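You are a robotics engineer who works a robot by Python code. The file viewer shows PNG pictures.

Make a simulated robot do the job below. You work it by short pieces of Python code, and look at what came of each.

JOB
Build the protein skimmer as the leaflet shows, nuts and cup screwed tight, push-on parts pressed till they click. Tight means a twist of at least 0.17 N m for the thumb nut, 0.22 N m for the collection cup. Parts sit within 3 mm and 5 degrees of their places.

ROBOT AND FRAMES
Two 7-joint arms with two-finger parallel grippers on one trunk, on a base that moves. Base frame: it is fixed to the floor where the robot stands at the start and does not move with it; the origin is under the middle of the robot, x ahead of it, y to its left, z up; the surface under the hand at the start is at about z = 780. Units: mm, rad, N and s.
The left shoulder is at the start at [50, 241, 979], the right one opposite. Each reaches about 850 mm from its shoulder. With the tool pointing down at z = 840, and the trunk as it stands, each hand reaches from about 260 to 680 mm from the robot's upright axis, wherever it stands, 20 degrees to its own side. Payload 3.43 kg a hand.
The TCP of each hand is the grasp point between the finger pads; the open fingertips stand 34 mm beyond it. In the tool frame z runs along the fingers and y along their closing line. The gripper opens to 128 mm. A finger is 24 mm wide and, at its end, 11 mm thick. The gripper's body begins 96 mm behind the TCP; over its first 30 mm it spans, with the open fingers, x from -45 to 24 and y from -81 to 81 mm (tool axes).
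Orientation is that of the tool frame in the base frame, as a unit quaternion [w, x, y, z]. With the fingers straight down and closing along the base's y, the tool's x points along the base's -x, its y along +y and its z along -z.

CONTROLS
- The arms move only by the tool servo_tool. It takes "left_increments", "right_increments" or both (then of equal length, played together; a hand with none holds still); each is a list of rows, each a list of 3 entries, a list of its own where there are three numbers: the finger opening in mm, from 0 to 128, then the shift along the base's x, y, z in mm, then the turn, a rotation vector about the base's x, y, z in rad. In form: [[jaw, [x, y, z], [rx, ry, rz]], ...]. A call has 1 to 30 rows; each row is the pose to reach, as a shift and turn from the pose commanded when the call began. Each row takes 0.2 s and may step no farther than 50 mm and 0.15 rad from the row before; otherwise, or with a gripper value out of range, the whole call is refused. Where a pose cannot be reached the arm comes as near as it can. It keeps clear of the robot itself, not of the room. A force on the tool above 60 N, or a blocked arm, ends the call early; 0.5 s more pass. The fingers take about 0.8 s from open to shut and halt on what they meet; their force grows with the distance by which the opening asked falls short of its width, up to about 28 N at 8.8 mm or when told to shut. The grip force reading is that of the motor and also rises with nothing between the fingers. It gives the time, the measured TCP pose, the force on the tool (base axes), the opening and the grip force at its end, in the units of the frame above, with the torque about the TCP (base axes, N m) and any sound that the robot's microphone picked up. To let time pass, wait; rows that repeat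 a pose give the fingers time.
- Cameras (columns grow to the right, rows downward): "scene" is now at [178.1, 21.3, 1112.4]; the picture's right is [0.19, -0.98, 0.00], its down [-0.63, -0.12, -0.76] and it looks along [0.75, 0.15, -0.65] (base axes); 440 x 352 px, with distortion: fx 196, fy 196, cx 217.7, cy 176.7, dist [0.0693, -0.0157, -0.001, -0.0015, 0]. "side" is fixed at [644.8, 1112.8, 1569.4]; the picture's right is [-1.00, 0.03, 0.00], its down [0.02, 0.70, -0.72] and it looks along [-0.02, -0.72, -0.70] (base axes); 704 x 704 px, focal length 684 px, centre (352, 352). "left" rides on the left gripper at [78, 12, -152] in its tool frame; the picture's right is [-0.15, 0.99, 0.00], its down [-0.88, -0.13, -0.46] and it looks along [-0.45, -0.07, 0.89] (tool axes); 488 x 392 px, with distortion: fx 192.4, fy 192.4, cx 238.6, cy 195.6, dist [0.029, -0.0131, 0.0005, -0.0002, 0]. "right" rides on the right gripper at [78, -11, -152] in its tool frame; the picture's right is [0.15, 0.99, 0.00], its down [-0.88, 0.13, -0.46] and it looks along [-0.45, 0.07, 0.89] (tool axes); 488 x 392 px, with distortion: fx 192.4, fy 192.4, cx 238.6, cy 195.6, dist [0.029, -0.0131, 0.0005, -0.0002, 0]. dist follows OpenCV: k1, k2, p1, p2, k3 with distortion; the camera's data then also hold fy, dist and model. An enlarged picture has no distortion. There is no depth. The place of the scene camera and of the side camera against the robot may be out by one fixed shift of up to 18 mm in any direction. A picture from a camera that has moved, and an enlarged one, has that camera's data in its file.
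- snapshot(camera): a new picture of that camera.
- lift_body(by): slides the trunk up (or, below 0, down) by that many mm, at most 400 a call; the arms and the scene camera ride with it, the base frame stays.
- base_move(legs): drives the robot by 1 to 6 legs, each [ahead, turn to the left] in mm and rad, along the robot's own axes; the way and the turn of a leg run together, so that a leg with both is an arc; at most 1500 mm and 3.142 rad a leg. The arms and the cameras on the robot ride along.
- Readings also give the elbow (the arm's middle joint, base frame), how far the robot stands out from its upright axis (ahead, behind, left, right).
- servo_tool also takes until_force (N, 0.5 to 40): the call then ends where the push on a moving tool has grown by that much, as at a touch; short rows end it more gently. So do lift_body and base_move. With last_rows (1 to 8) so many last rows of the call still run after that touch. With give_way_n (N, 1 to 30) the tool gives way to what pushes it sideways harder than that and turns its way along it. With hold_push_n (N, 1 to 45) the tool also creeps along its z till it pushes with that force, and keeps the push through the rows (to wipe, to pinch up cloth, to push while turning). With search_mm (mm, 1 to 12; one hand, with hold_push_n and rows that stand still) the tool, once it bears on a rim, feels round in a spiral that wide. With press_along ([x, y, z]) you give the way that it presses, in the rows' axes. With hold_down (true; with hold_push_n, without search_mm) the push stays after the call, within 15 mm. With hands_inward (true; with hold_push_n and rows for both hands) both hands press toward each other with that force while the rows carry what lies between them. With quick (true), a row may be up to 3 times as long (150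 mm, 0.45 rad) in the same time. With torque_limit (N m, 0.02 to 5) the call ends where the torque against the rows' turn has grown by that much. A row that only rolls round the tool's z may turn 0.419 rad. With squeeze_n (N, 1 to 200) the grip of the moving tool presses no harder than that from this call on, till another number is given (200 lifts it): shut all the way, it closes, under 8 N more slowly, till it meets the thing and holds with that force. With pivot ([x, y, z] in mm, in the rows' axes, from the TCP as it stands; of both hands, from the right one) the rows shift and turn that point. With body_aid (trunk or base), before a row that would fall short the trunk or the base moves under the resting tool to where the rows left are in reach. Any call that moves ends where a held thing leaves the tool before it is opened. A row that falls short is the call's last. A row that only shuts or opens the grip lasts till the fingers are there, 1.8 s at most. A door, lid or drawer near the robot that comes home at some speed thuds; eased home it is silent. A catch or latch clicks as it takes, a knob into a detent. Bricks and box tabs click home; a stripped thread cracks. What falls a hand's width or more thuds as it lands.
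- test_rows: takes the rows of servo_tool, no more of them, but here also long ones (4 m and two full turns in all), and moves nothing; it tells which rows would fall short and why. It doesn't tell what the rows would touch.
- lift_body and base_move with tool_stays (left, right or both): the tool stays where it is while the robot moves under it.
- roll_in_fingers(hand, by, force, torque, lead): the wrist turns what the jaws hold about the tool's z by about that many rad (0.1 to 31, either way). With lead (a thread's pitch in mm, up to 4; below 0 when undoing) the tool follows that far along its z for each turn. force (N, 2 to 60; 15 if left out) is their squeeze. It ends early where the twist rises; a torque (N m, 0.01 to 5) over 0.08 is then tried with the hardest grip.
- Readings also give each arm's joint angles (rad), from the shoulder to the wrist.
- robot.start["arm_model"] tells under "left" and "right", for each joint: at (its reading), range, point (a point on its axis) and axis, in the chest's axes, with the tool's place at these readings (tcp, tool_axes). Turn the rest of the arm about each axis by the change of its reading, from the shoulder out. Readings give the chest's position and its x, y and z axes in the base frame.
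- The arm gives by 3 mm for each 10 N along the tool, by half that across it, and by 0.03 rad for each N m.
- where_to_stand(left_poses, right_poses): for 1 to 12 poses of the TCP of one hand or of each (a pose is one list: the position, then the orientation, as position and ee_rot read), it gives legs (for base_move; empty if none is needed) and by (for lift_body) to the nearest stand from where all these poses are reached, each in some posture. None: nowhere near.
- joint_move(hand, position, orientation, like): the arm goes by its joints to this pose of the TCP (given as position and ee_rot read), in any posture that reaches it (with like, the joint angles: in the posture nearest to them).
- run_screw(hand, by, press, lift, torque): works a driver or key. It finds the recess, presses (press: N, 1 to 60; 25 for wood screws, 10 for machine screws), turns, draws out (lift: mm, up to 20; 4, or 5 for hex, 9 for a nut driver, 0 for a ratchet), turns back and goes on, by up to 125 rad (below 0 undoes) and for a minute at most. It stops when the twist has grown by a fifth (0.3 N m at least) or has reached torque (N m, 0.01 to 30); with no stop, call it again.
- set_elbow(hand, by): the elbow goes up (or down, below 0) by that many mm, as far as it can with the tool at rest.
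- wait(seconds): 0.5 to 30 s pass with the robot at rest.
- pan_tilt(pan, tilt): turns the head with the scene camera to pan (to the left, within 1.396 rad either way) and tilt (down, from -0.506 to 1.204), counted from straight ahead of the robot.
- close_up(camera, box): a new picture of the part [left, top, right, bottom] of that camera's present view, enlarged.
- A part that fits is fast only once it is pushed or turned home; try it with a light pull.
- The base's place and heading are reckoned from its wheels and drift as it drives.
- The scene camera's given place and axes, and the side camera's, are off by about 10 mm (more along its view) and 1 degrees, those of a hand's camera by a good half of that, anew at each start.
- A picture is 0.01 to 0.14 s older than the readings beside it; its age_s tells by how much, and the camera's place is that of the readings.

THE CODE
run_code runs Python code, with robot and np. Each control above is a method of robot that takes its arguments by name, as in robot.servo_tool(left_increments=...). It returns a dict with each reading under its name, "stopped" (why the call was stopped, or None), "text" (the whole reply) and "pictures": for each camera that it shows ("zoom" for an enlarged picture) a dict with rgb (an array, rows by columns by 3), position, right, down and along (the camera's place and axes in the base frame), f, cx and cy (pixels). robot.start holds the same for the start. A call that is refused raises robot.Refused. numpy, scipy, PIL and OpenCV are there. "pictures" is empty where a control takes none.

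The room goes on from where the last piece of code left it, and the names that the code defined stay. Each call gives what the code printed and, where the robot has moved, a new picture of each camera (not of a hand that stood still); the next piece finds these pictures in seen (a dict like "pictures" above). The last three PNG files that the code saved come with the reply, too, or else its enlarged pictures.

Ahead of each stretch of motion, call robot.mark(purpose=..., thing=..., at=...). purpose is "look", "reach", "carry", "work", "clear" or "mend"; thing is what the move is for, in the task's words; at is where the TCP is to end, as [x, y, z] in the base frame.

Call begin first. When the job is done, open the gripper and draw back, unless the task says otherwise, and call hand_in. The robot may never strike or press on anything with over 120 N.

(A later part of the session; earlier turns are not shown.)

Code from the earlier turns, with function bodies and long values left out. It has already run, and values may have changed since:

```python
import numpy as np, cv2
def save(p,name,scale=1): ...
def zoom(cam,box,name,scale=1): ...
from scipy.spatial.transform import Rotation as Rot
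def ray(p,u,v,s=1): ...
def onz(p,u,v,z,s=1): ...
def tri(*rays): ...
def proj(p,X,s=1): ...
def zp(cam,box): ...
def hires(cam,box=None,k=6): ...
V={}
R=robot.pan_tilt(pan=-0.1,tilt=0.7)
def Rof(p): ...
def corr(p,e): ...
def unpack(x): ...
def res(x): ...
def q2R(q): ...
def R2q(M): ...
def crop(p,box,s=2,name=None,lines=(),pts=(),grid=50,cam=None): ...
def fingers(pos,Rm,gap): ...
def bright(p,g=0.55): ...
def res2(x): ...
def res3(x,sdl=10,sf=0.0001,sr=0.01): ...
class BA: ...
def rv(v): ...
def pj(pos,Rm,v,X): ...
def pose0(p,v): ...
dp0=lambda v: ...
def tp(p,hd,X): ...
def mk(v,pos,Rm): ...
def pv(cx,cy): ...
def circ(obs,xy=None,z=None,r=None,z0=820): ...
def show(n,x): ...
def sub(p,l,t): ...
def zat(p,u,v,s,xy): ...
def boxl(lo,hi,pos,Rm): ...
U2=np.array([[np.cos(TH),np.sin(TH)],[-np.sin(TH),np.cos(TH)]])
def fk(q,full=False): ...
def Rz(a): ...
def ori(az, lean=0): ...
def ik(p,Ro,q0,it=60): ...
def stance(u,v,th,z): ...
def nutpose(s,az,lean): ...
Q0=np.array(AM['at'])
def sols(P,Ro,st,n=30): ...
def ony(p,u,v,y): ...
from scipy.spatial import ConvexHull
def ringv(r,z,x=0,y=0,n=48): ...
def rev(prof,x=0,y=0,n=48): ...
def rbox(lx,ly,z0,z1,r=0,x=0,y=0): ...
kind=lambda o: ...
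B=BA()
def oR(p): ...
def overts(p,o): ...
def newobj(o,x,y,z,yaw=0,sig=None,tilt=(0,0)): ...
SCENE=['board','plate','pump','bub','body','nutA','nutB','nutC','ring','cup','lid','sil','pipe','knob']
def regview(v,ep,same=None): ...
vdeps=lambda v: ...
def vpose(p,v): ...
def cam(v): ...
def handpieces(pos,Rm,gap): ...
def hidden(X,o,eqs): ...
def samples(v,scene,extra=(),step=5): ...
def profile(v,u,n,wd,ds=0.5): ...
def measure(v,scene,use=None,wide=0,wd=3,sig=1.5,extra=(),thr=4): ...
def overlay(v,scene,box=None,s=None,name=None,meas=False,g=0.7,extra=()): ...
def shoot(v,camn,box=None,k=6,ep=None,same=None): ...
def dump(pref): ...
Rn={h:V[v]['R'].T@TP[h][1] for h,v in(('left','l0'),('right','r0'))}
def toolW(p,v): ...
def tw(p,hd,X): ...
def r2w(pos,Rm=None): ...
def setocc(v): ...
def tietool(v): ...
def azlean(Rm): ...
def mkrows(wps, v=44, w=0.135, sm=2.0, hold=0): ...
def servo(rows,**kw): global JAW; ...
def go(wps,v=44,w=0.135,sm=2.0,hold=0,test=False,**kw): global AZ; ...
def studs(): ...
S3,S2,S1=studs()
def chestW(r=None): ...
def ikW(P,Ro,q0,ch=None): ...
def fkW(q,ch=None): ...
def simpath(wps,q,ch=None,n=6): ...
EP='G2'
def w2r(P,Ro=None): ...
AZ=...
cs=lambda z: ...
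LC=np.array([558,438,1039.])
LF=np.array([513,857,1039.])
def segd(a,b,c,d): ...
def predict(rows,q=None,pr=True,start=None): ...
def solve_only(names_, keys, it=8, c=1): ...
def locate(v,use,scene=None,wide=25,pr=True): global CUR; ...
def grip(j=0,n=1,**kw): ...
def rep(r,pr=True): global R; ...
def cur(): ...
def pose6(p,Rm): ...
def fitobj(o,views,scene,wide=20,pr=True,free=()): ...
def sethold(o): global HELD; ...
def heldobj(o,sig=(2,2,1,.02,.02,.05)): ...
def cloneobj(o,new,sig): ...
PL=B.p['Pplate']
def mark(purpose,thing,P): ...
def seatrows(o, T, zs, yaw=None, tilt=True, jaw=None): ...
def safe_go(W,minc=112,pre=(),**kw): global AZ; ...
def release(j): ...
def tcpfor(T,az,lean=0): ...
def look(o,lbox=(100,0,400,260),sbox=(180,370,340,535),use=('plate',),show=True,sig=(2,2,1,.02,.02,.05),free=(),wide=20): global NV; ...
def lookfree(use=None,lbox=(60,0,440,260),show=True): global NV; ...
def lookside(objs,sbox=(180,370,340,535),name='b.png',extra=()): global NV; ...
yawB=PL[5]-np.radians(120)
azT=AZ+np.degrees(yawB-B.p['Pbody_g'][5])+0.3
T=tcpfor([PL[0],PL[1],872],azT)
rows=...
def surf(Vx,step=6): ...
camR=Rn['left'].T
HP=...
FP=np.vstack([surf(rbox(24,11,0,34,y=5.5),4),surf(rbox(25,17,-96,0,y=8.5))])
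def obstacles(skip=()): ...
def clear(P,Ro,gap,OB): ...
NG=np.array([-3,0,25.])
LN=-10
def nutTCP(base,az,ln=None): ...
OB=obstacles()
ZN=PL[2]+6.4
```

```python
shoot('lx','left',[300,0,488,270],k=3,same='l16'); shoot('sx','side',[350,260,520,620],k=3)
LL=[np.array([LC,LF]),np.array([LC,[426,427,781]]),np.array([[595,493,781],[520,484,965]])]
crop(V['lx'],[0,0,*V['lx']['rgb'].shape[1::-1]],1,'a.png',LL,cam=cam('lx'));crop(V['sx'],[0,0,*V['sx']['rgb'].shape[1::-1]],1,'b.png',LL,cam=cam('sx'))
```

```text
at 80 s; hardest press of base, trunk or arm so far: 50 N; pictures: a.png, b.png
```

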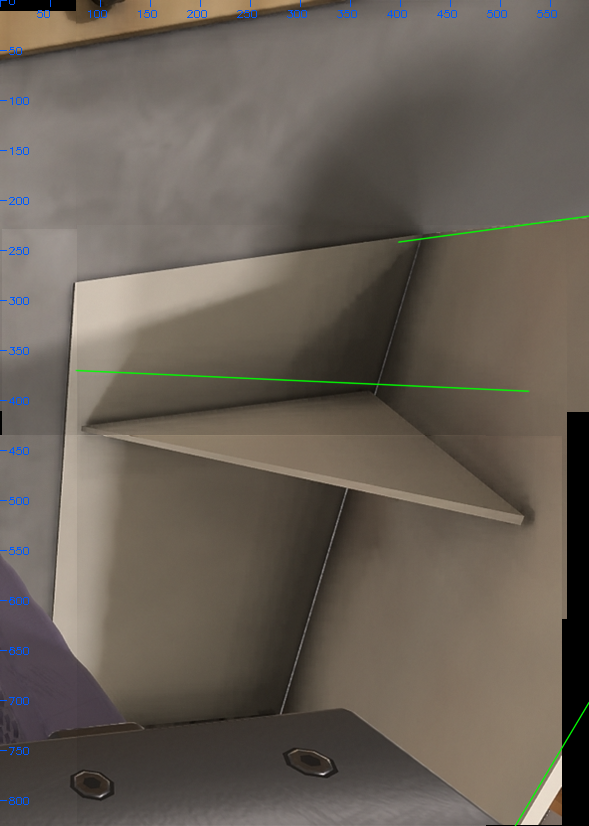

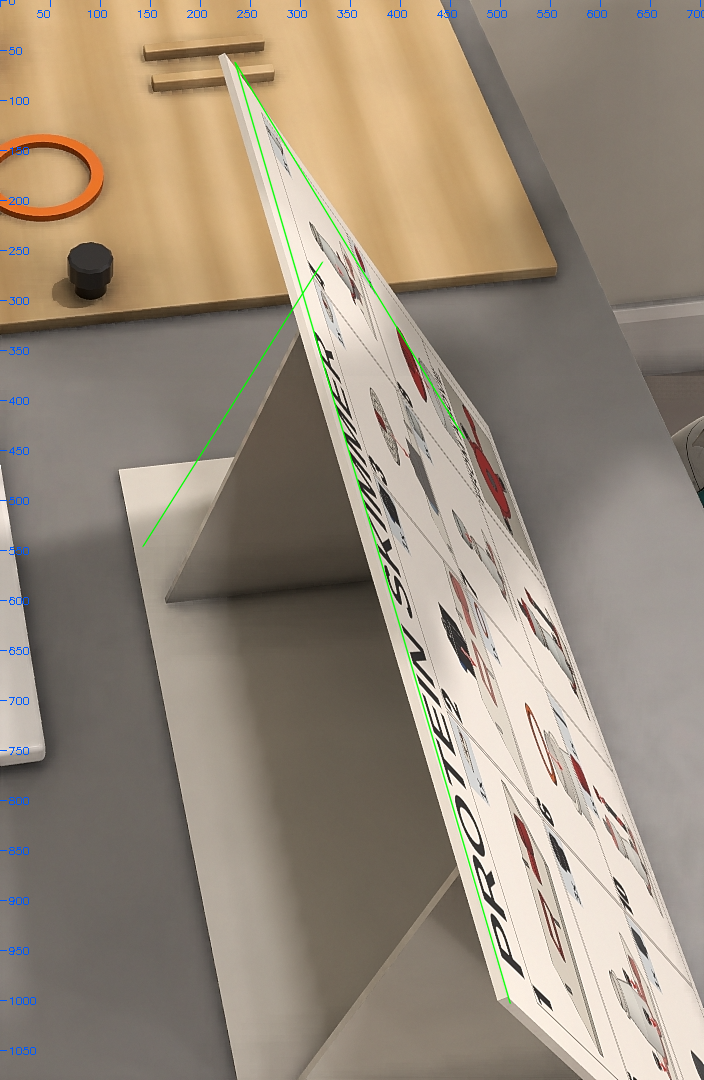

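```python
cl,cx_=cam('lx'),cam('sx')
o,d1=ray(cl,519,825);_,d2=ray(cl,561,757); n=np.cross(d1,d2)
def hit(r): return r[0]+r[1]*((o-r[0])@n)/(r[1]@n)
LC,LF=hit(ray(cx_,218,55)),hit(ray(cx_,497,1001)); print(LC,LF,onz(cl,421,237,783),onz(cl,282,712,783),onz(cl,82,428,783),onz(cx_,166,600,783))
f0,f1,sb_=onz(cl,421,237,783),onz(cl,282,712,783),onz(cl,82,428,783); f1=f0+(f1-f0)*420/np.linalg.norm(f1-f0)
LEAFP=np.array([LC,LF,f0,f1,LC+[-4,0,2],LF+[-4,0,2],f0-[5,0,0],f1-[5,0,0]]); LEAF=np.vstack([LEAFP,sb_,sb_+(f1-f0)*0.6])
sf=f0+(f1-f0)*0.2; STR=np.array([sb_,sf,sf+(LC-f0)*0.7]); STR=np.vstack([STR-[0,3,0],STR+[0,3,0]])
_ob=obstacles
def obstacles(skip=()):
    return [(o,np.unique(ConvexHull(X).equations.round(5),axis=0),X.min(0),X.max(0)) for o,X in(('leaflet',LEAFP),('strut',STR))]+_ob(skip)[2:]
HP['wj']=surf(rev([(40,-272),(55,-250),(55,-222),(42,-204)],n=12))
OB=obstacles()
for ln in(-9,-7):
  for psi in(-45,-35,-20,0,45):
    P,Ro=nutTCP([S2[0],S2[1],ZN],217.3+psi,ln); print(ln,psi,[c for c in clear(P,Ro,31.5,OB) if c[0][0]!='f'][:4])
for psi in(-45,-20,0,20,45):
    Ro=ori(37.3+psi,8); P=np.array([S2[0],S2[1],ZN+17.8])-Ro@[3,0,26]; print('in',psi,[c for c in clear(P,Ro,31.5,OB) if c[0][0]!='f'][:4])
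```

```text
[ 565.65  442.29 1046.18] [ 516.73  856.93 1040.26] [415.73 425.08 783.  ] [377.01 756.16 783.  ] [585.   527.75 783.  ] [585.21 527.34 783.  ]
-9 -45 [(('box', 'body_f'), 9.1), (('cam', 'leaflet'), 9.5), (('palm', 'body_f'), 14.9), (('wrist', 'body_f'), 22.3)]
-9 -35 [(('cam', 'leaflet'), 6.5), (('box', 'body_f'), 9.9), (('wj', 'leaflet'), 21.8), (('palm', 'body_f'), 22.2)]
-9 -20 [(('cam', 'leaflet'), 7.5), (('box', 'body_f'), 12.9), (('wj', 'leaflet'), 23.1), (('wrist', 'body_f'), 28.7)]
-9 0 [(('cam', 'leaflet'), 14.1), (('box', 'body_f'), 16.8), (('wj', 'leaflet'), 26.0), (('wrist', 'body_f'), 28.8)]
-9 45 [(('box', 'body_f'), 9.4), (('palm', 'body_f'), 16.0), (('wrist', 'body_f'), 22.7), (('palm', 'strut'), 91.0)]
-7 -45 [(('box', 'body_f'), 6.2), (('palm', 'body_f'), 10.7), (('cam', 'leaflet'), 12.4), (('wrist', 'body_f'), 17.7)]
-7 -35 [(('box', 'body_f'), 6.2), (('cam', 'leaflet'), 9.7), (('palm', 'body_f'), 18.3), (('wrist', 'body_f'), 19.6)]
-7 -20 [(('box', 'body_f'), 9.2), (('cam', 'leaflet'), 10.6), (('wrist', 'body_f'), 23.1), (('palm', 'body_f'), 26.5)]
-7 0 [(('box', 'body_f'), 13.1), (('cam', 'leaflet'), 16.5), (('wrist', 'body_f'), 22.9), (('palm', 'body_f'), 31.3)]
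-7 45 [(('box', 'body_f'), 6.1), (('palm', 'body_f'), 12.0), (('wrist', 'body_f'), 17.8), (('palm', 'strut'), 90.9)]
in -45 [(('palm', 'body_f'), 13.1), (('cam', 'body_f'), 19.2), (('wrist', 'body_f'), 20.0), (('wj', 'leaflet'), 26.5)]
in -20 [(('cam', 'body_f'), 3.1), (('brk', 'body_f'), 18.5), (('wj', 'leaflet'), 25.4), (('wrist', 'body_f'), 26.0)]
in 0 [(('cam', 'body_f'), 2.6), (('brk', 'body_f'), 17.5), (('wrist', 'body_f'), 26.0), (('wj', 'leaflet'), 27.9)]
in 20 [(('cam', 'body_f'), 2.5), (('brk', 'body_f'), 16.9), (('wrist', 'body_f'), 26.2), (('palm', 'body_f'), 29.4)]
in 45 [(('cam', 'body_f'), 2.5), (('palm', 'body_f'), 14.0), (('brk', 'body_f'), 18.5), (('wrist', 'body_f'), 20.4)]
at 80 s; hardest press of base, trunk or arm so far: 50 N; pictures: none, as the robot has not moved
```

```python
def pathclear(rows,skip=(),gap=None,k=4):
    OB=obstacles(skip); p0,R0=cur(); Rg=Rz(B.p[EP][3]); best={}
    for i,(j,d,r_) in enumerate(rows):
        for key,c in clear(p0+Rg@d,rv(Rg@r_)@R0,j if gap is None else gap,OB):
            if c<best.get(key,(99,))[0]: best[key]=(c,i)
    L=sorted(best.items(),key=lambda t:t[1]); print('gaps',L[:k]); return L[0][1][0] if L else 99
mark('clear','body',[746,535,1055]); release(78)
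LN=-8; Pn=B.p['PnutB'][:3]; T,_=nutTCP(Pn,170); mark('reach','thumb nut 1',T)
W=[([746,533,1058],None,0,76,.6),([715,380,1050],245,-3,55),([630,-20,985],172,LN,44),(T+[-4,4,90],170,LN,44),(T+[0,0,36],None,None,44,.6)]
assert pathclear(mkrows(W)[0][1:])>3
safe_go(W,hold=1)
lookfree(); lookside(['body_f'])
```

```text
t 80.4 W [747.8, 531.3, 1009.7] az -82.3 lean -0.2 roll -0.0 F [0.6, 0.7, 0.6] T [-0.01, 0.0, -0.01] gap 77.7 0.1
   q [1.152, 2.21, -1.34, 1.433, -1.316, 1.497, -1.129] elbow [451.0, 612.7, 1262.9] chest z 1189.3
   >> left_mean force: [-0.54, -0.24, 0.95]
gaps [(('f', 'body_f'), (11.8, 0)), (('box', 'pipe'), (18.0, 21)), (('f', 'nutB'), (21.1, 21)), (('f', 'sil'), (28.0, 21))]
24 rows; leaflet distance 121 ik 0.3 pred q [ 1.19  0.48 -1.07  0.96 -2.16  1.58 -1.88] every row is in reach
t 85.6 W [630.0, -126.3, 867.4] az 170.1 lean -8.0 roll 0.2 F [0.4, -0.5, -0.7] T [-0.02, 0.0, 0.01] gap 45.1 0.0
   q [1.257, 0.513, -1.236, 0.972, -2.032, 1.524, -1.834] elbow [555.9, 184.2, 1109.9] chest z 1189.9
l17 tool [ 631.16 -126.37  867.01] az 170.03 lean -8.08 roll 0.09 minus reading [ 1.13 -0.06 -0.43] [-0.07 -0.03 -0.11] minus fk [ 0.54  1.06 -0.03] [(1.2, ('l17', 'sil')), (0.9, ('l17', 'knob')), (0.8, ('l17', 'pipe')), (0.7, ('l17', 'nutB'))]
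body_f [746.23 536.11 794.99] [ -0.02  -0.01 -22.51] sd [0.03 0.07 0.09] [(0.4, ('s18', 'body_f'))]
at 86 s; hardest press of base, trunk or arm so far: 50 N; pictures: scene, left, side, a.png, b.png
```

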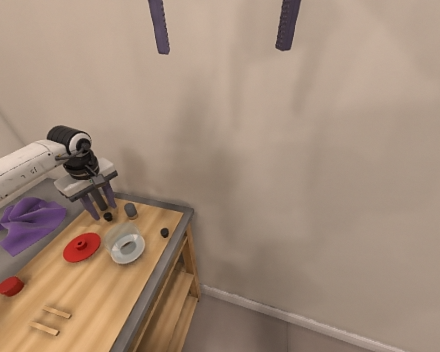

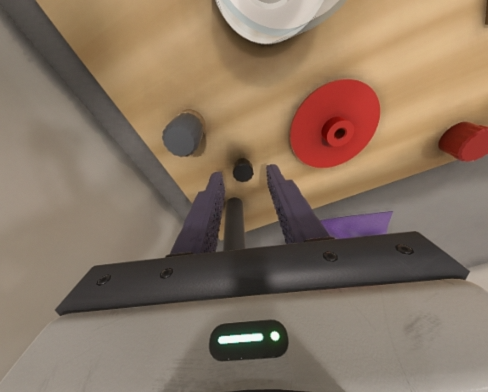

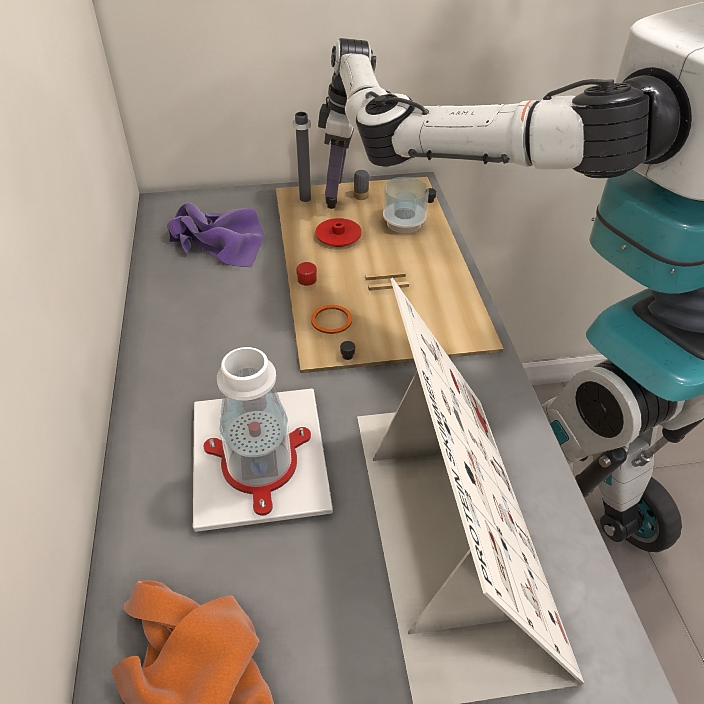

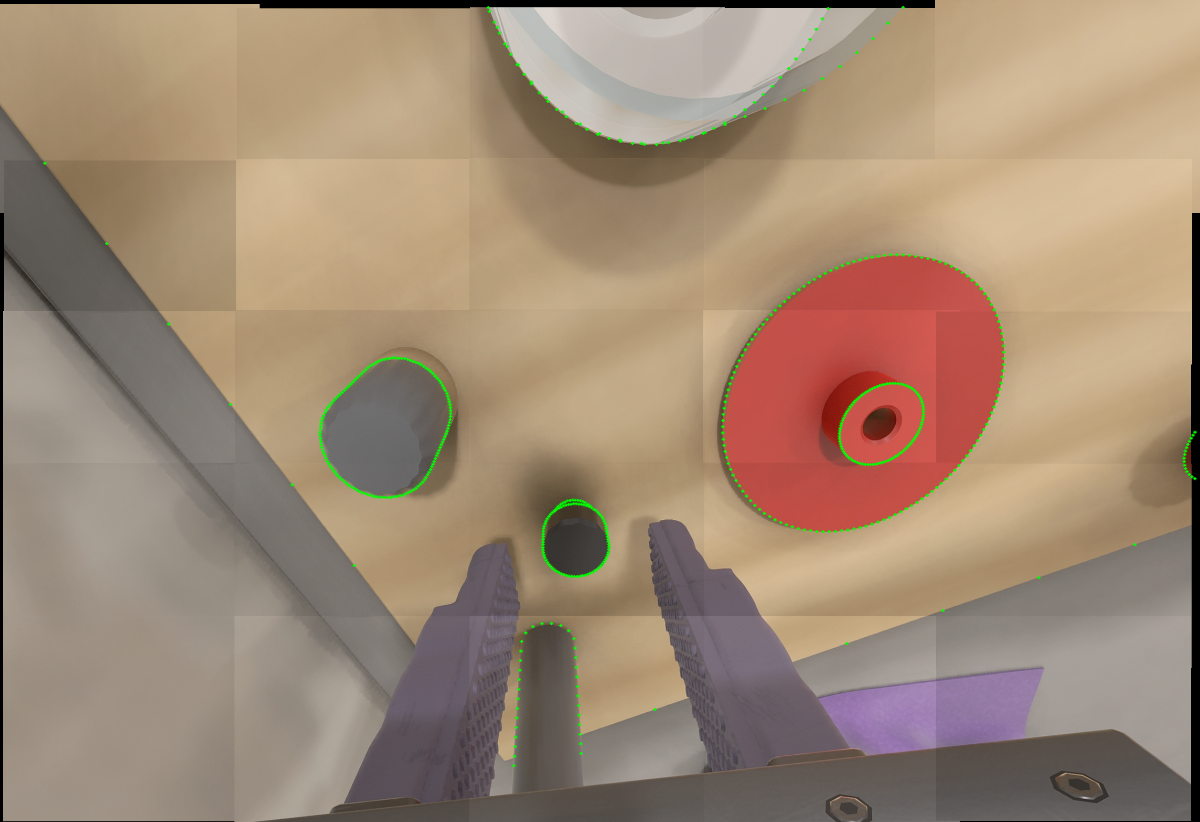

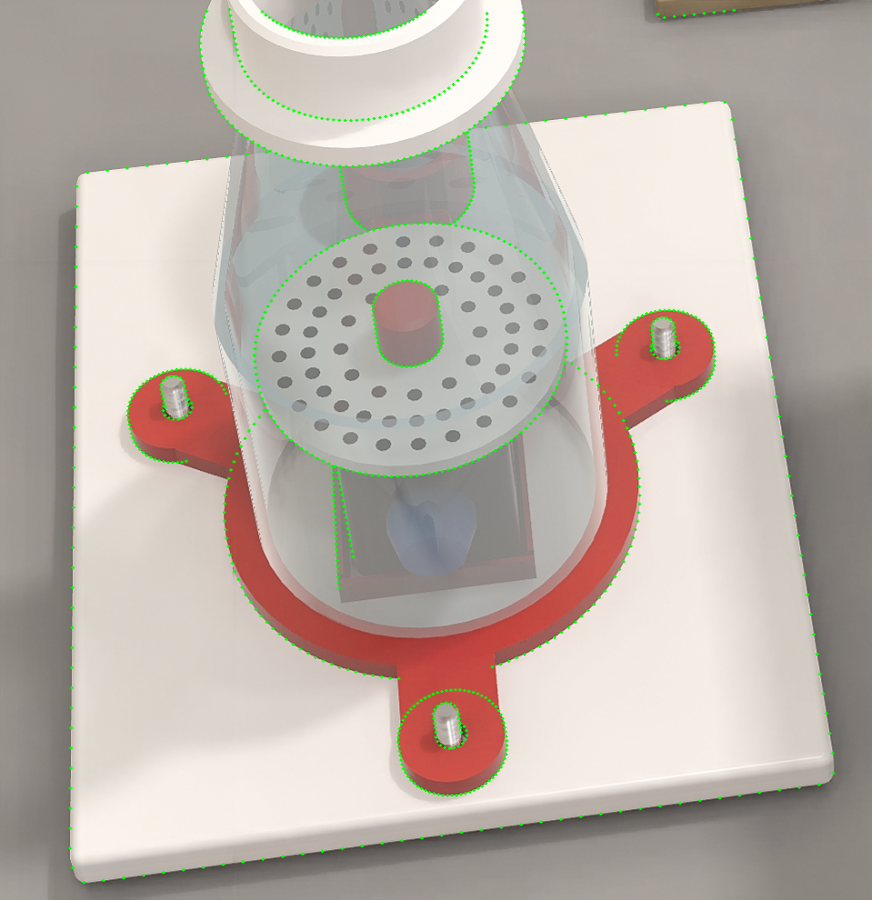

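```python
go([(T+[0,0,22],170,LN,40),(T,None,None,36)],v=15)
grip(0,2,squeeze_n=18)
SCENE.remove('nutB')
l=lookfree(show=False)
fitobj(cloneobj('nutB','nut_h',[3,3,.3,.01,.01,1e-4]),[l],SCENE); sethold('nut_h'); overlay(l,SCENE+['nut_h'],'nut_h',name='a.png')
A0=262
T=tcpfor([S2[0],S2[1],818],A0,LN)
W=[(cur()[0]+[-3,3,75],None,None,0,.7),([630,-10,985],175,LN,0),([672,350,985],A0-4,LN,0),(T+[-12,-45,50],A0,LN,0),(T+[-2,-5,14],None,None,0,.5),(T,None,None,0,.25)]
pathclear(mkrows(W)[0][1:])
```

```text
t 87.1 W [634.1, -130.5, 831.3] az 170.1 lean -7.9 roll 0.3 F [0.3, 0.1, 0.4] T [-0.02, 0.02, 0.01] gap 35.4 0.1
   q [1.215, 0.473, -1.251, 0.88, -2.044, 1.445, -1.868] elbow [547.0, 177.9, 1097.8] chest z 1189.9
t 88.3 W [634.1, -130.5, 831.1] az 170.1 lean -7.9 roll 0.3 F [0.6, 0.8, 0.5] T [0.01, 0.0, -0.02] gap 23.5 16.2
   q [1.215, 0.473, -1.251, 0.88, -2.044, 1.443, -1.868] elbow [547.0, 177.9, 1097.8] chest z 1189.9
   >> left_mean force: [-0.16, 0.09, -0.17]
l19 tool [ 634.61 -128.48  830.94] az 170.10 lean -8.02 roll 0.11 minus reading [ 0.46  2.01 -0.2 ] [-0.18 -0.07 -0.05] minus fk [ 1.16  1.84 -0.02] [(1.2, ('l19', 'sil')), (0.6, ('l19', 'pipe')), (0.6, ('l19', 'cup')), (0.5, ('l19', 'lid'))]
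nut_h [ 639.63 -129.36  788.73] [0.01 0.55 0.  ] sd [0.14 0.1  0.24] [(0.7, ('l19', 'nut_h'))]
in tool [ 0.84 -0.08 42.51] axis [-0.149, 0.003, -0.989]
gaps [(('box', 'body_f'), (5.6, 23)), (('palm', 'body_f'), (11.0, 23)), (('f', 'body_f'), (12.6, 23)), (('f', 'plate'), (14.6, 23))]
at 88 s; hardest press of base, trunk or arm so far: 50 N; pictures: scene, left, side, a.png
```

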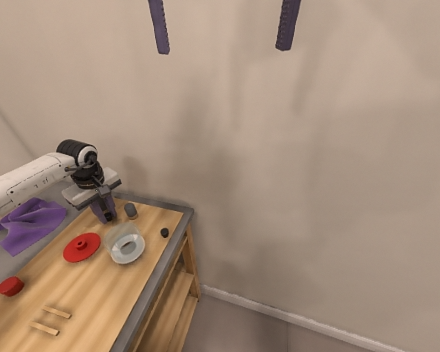

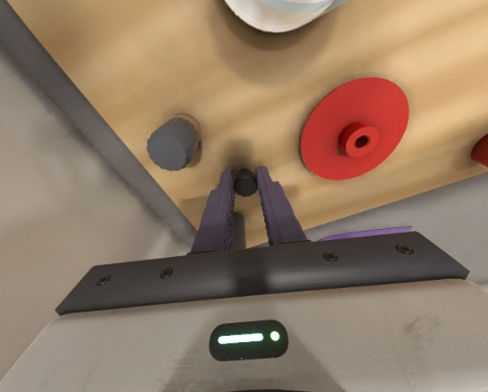

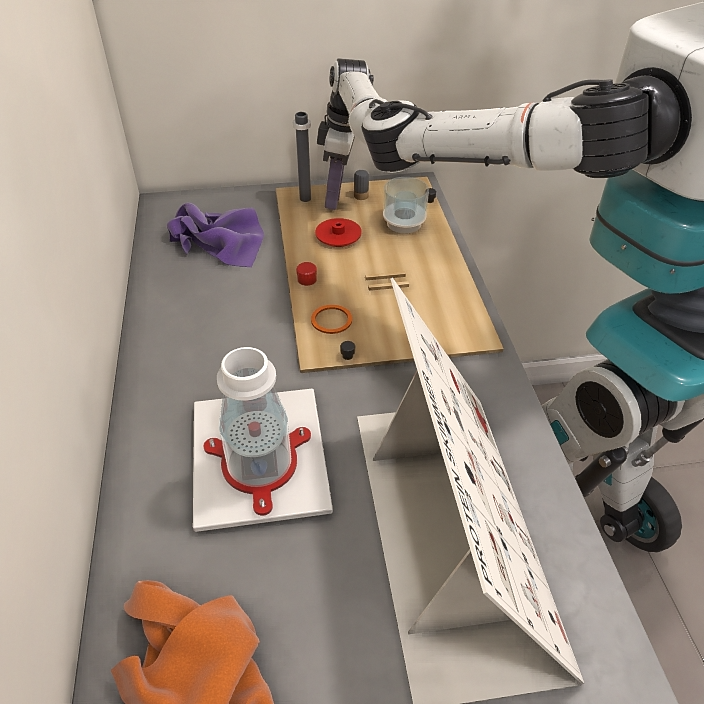

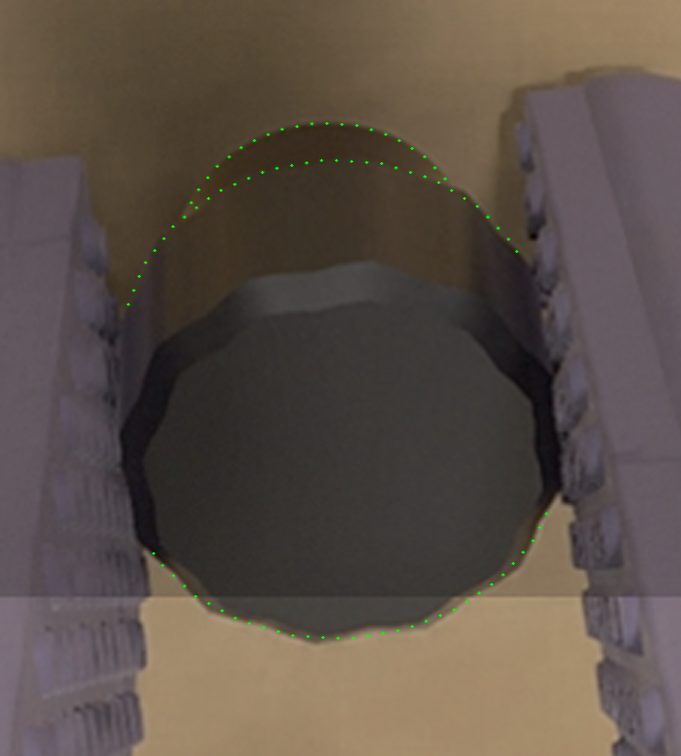

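```python
A0=260
T=tcpfor([S2[0],S2[1],817],A0,LN)+[-1.5,-2.5,0]; mark('carry','thumb nut 1',T-[0,0,10])
W=[(cur()[0]+[-3,3,75],None,None,0,.7),([630,-10,985],175,LN,0),([672,350,985],A0-4,LN,0),(T+[-12,-45,50],A0,LN,0),(T+[-2,-5,14],None,None,0,.5),(T,None,None,0,.25)]
safe_go(W,hold=1)
NSIG=(1.5,1.5,1,.012,.012,1e-4)
look('nut_h',sbox=[220,370,350,500],lbox=(60,0,400,260),use=('plate','body_f','board','nutC'),sig=NSIG); print(S2)
zoom('side',[200,240,450,490],'c.png')
```

```text
26 rows; leaflet distance 129 ik 0.3 pred q [ 1.13  2.15 -1.73  1.83 -1.6   1.08 -0.98] every row is in reach
t 93.6 W [685.3, 481.2, 860.8] az 259.7 lean -8.1 roll -0.1 F [-0.8, 0.3, 0.2] T [0.03, -0.02, 0.01] gap 23.5 16.6
   q [1.089, 2.145, -1.709, 1.834, -1.578, 1.054, -0.984] elbow [471.7, 603.1, 1255.9] chest z 1189.2
l20 tool [685.16 482.97 860.11] az 259.66 lean -7.94 roll -0.19 minus reading [-0.12  1.77 -0.73] [-0.14 -0.09 -0.04] minus fk [0.47 2.56 0.64] [(0.6, ('l20', 'body_f')), (0.4, ('l20', 'plate'))]
nut_h [686.09 487.32 818.83] [-0.56 -0.4  89.56] sd [0.08 0.07 0.05] [(0.8, ('l20', 'nut_h')), (0.6, ('s20', 'nut_h'))]
in tool [ 1.3  -0.01 41.5 ] axis [-0.146, 0.005, -0.989]
[687.66 490.42 795.08]
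at 94 s; hardest press of base, trunk or arm so far: 50 N; pictures: scene, left, side, a.png, b.png, c.png
```

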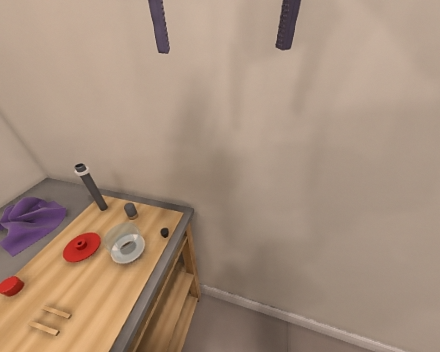

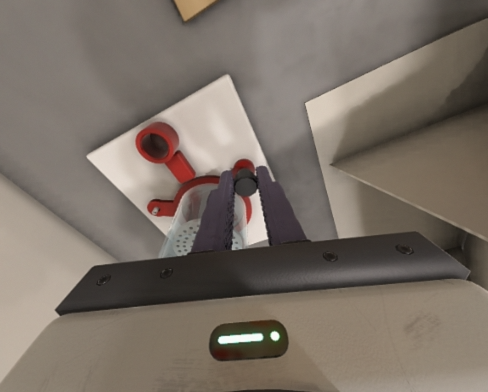

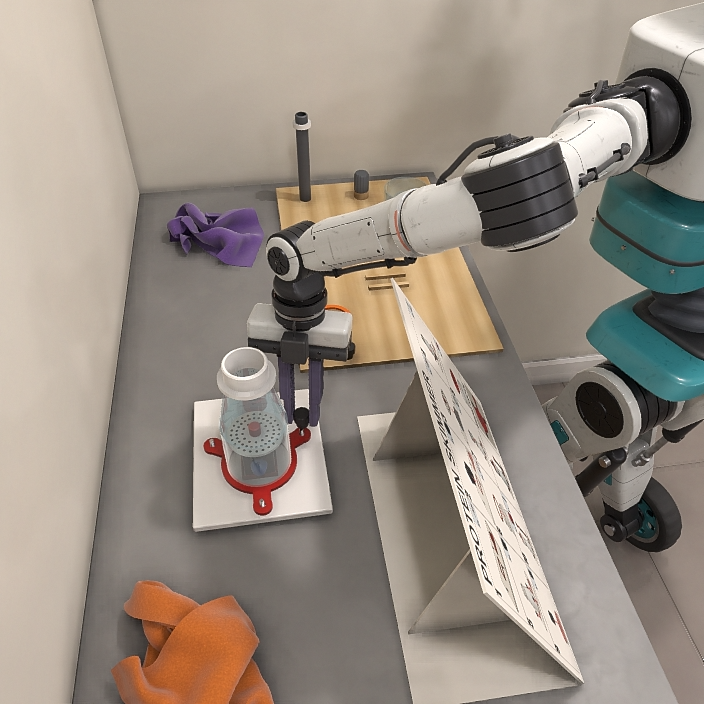

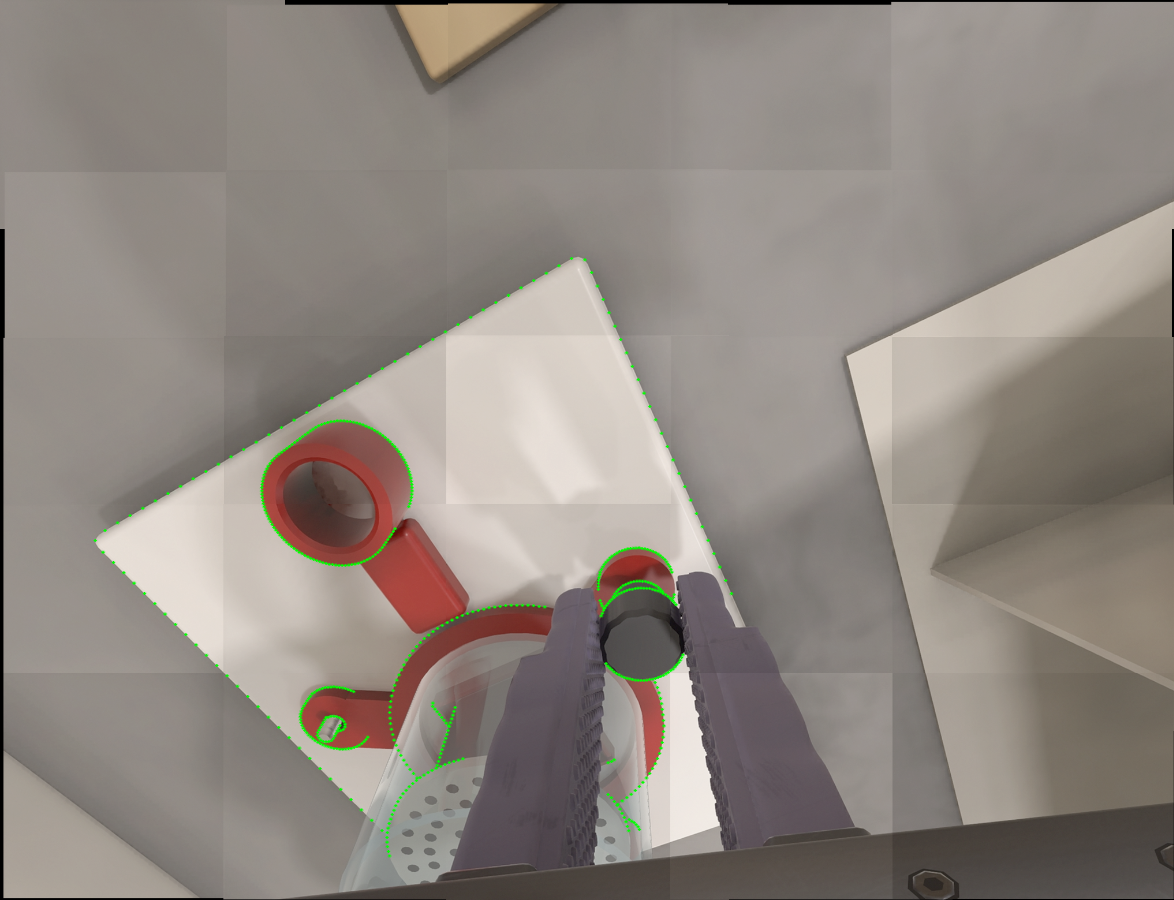

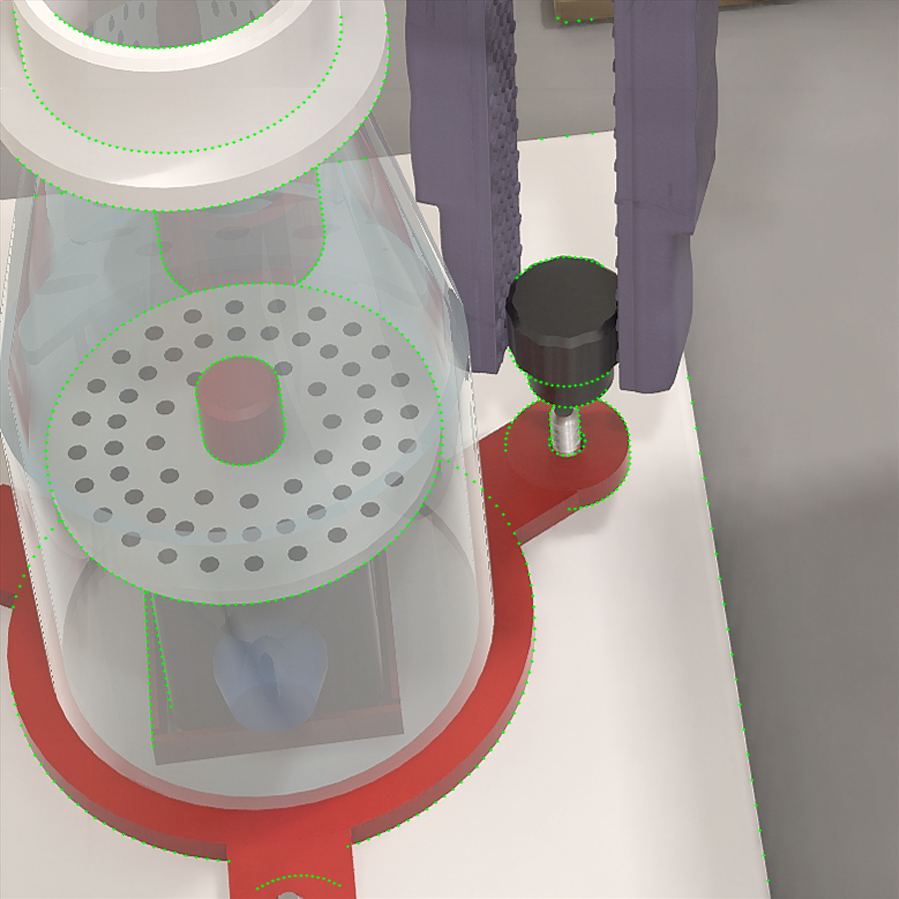

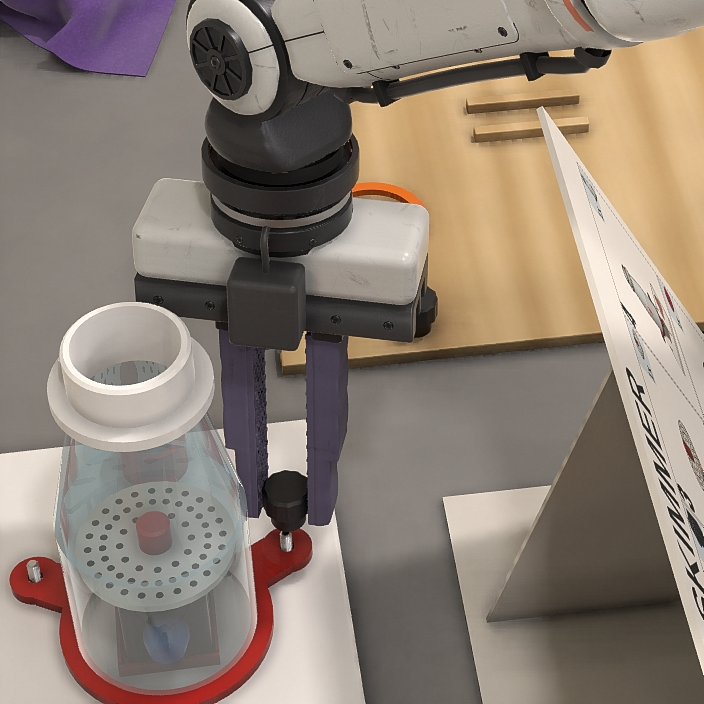

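```python
servo(seatrows('nut_h',S2,[817,815,813.5,812,810.5,809,807.5,806,804.5,803,801.5,800],tilt=False),until_force=4)
NL=dict(sbox=[240,380,357,497],lbox=(60,40,340,260),use=('plate','body_f'),sig=NSIG,wide=10)
look('nut_h',**NL); print(S2)
```

```text
t 96.0 W [686.5, 483.8, 845.8] az 259.7 lean -8.1 roll -0.2 F [-0.1, -0.3, 0.3] T [0.03, -0.01, 0.02] gap 23.5 16.3
   q [1.086, 2.122, -1.751, 1.812, -1.583, 1.009, -0.984] elbow [476.2, 600.1, 1252.1] chest z 1189.2
   >> stopped in row 9 (left hand): the force on the tool changed by as much as was asked; the commanded pose now lies on the row's line, as far along as the tool got
l21 tool [686.65 485.52 846.03] az 259.96 lean -7.92 roll -0.19 minus reading [0.12 1.74 0.19] [-0.14  0.07  0.27] minus fk [1.53 2.27 0.67] [(0.6, ('l21', 'body_f')), (0.5, ('l21', 'plate'))]
nut_h [687.48 490.53 803.27] [-0.85  0.32 89.86] sd [0.08 0.07 0.05] [(1.1, ('s21', 'nut_h')), (0.9, ('l21', 'nut_h'))]
in tool [ 0.86  0.2  43.05] axis [-0.153, -0.006, -0.988]
[687.66 490.42 795.08]
at 96 s; hardest press of base, trunk or arm so far: 50 N; pictures: scene, left, side, a.png, b.png
```

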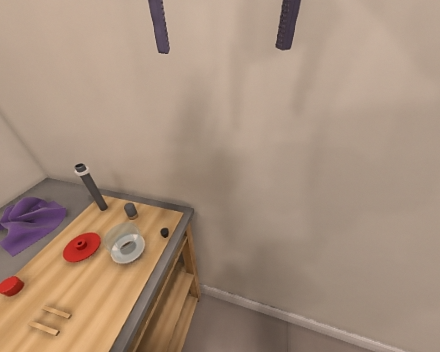

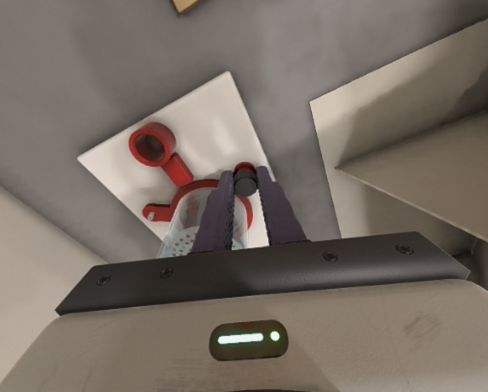

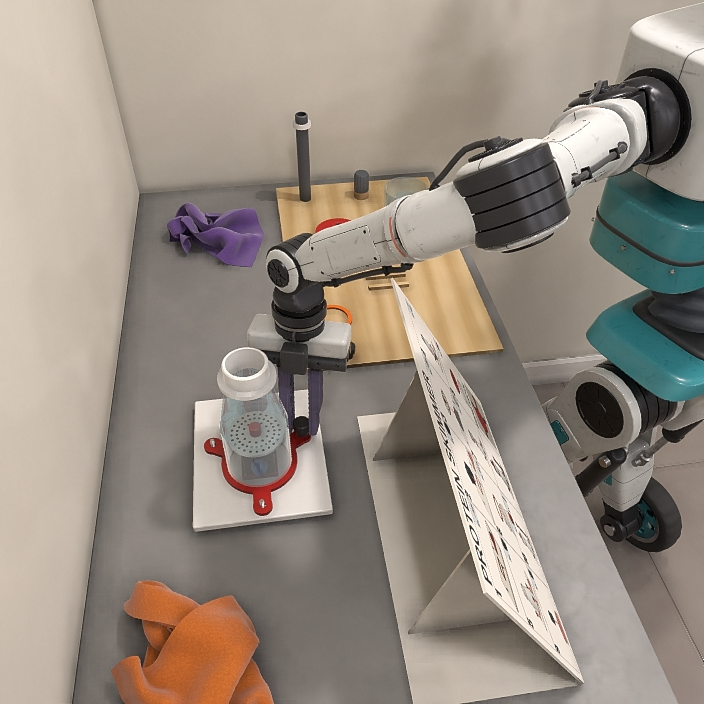

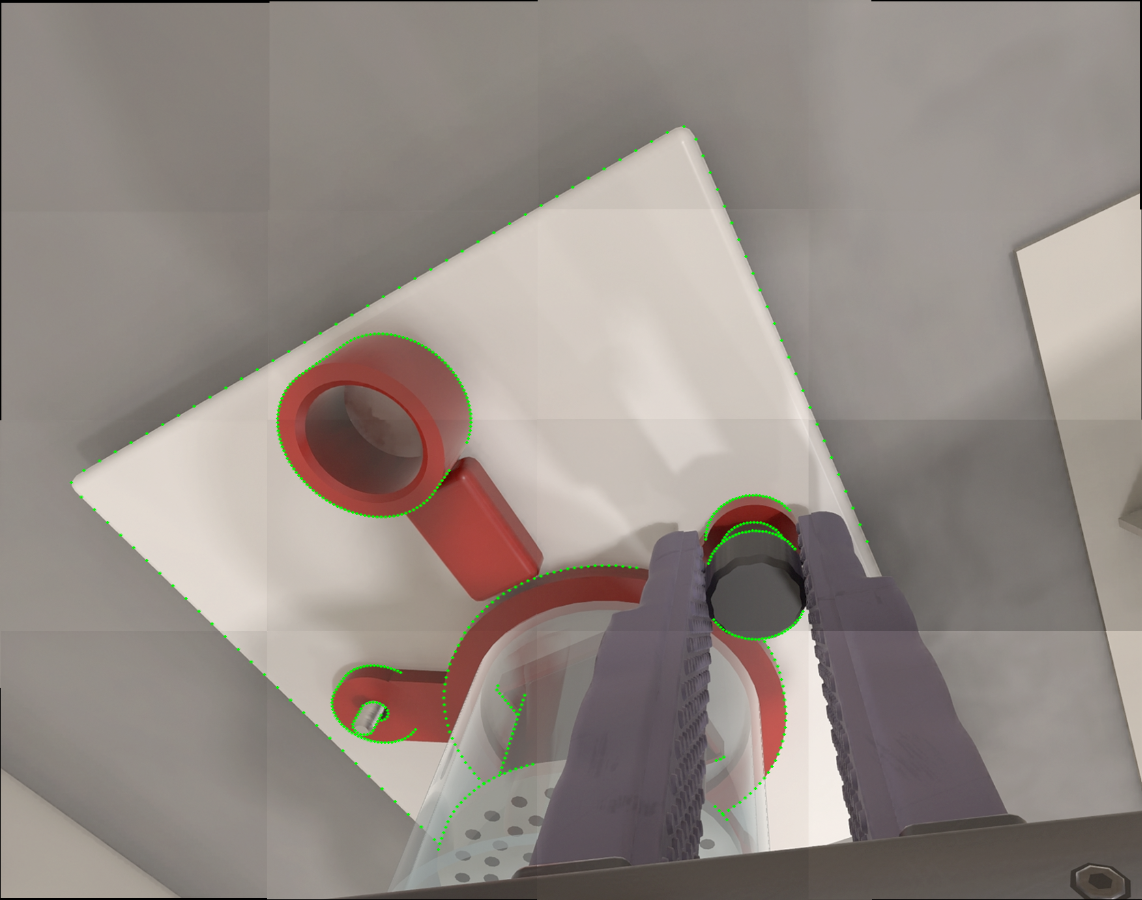

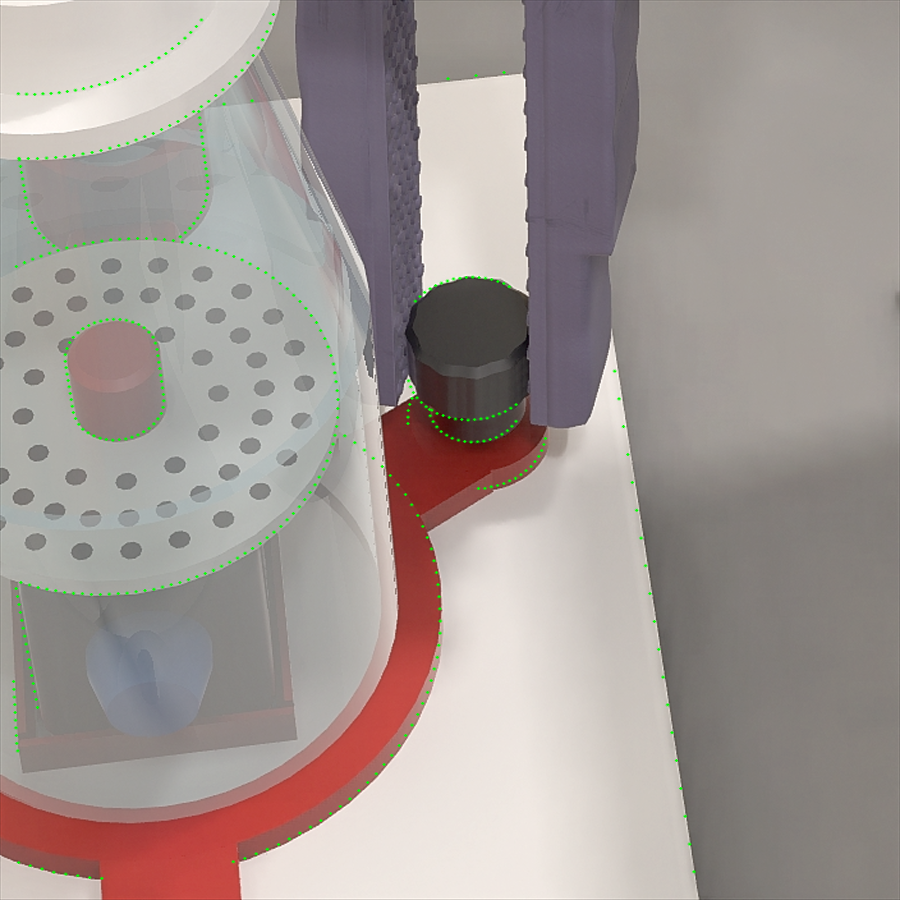

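```python
HP['box']=surf(rbox(22,35,-142,-102,x=-34))
def ease(tot,step,first=0.6):
    n=max(int(np.ceil(abs(tot)/step+2*(1-first))),1); w=np.ones(n)
    if n>2: w[0]=w[-1]=first
    return np.cumsum(w)/w.sum()
def turnrows(off,deg,jaw,shift=(0,0,0),step=0.145,first=0.6,fix=np.zeros(3)):
    # turn about the upright axis from which the TCP stands off by 'off'
    Rg=Rz(B.p[EP][3]); a=np.radians(deg); out=[]
    for i,t in enumerate(ease(a,step,first)):
        s=min(1,(i+1)/3) if abs(a)>3*step else t
        out.append([jaw,(Rg.T@(Rz(a*t)@off-off+np.array(shift)*s)).round(2).tolist(),(Rg.T@Rot.from_matrix(rv(fix*t)@Rz(a*t)).as_rotvec()).round(4).tolist()])
    return out
def axtorque(Cn):
    a,_=cur(); F=np.array(R.get('left_mean force',R['left_ft_force'])); return R['left_wrist_torque'][2]+np.cross((a-Cn)/1000,F)[2]
mark('work','thumb nut 1: screw down',cur()[0])
off=(cur()[0]-S2)*[1,1,0]; print(off)
servo(turnrows(off,-70,0,[0,0,-1.2]),torque_limit=0.15); AZ=190; print('twist',axtorque(S2))
look('nut_h',**NL); zoom('side',[250,260,450,460],'c.png')
```

```text
[-1.01 -4.9   0.  ]
t 98.3 W [683.1, 487.0, 845.8] az 189.7 lean -7.6 roll -0.0 F [-4.6, -1.2, 0.5] T [-0.05, 0.02, 0.02] gap 23.5 16.8
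   q [1.093, 2.232, -1.819, 1.881, -1.581, 0.801, -2.253] elbow [448.6, 615.0, 1267.9] chest z 1189.3
twist 0.01355505384953383
l22 tool [682.84 489.61 845.95] az 190.13 lean -7.62 roll 0.00 minus reading [-0.24  2.57  0.11] [ 0.02 -0.02  0.47] minus fk [1.44 1.44 0.34] [(0.5, ('l22', 'body_f')), (0.3, ('l22', 'plate'))]
nut_h [686.93 490.41 804.56] [ 0.12  0.53 20.04] sd [0.1  0.09 0.15] [(1.0, ('s22', 'nut_h')), (0.8, ('l22', 'nut_h'))]
in tool [ 1.37  0.07 41.58] axis [-0.141, -0.004, -0.99]
at 98 s; hardest press of base, trunk or arm so far: 50 N; pictures: scene, left, side, a.png, b.png, c.png
```

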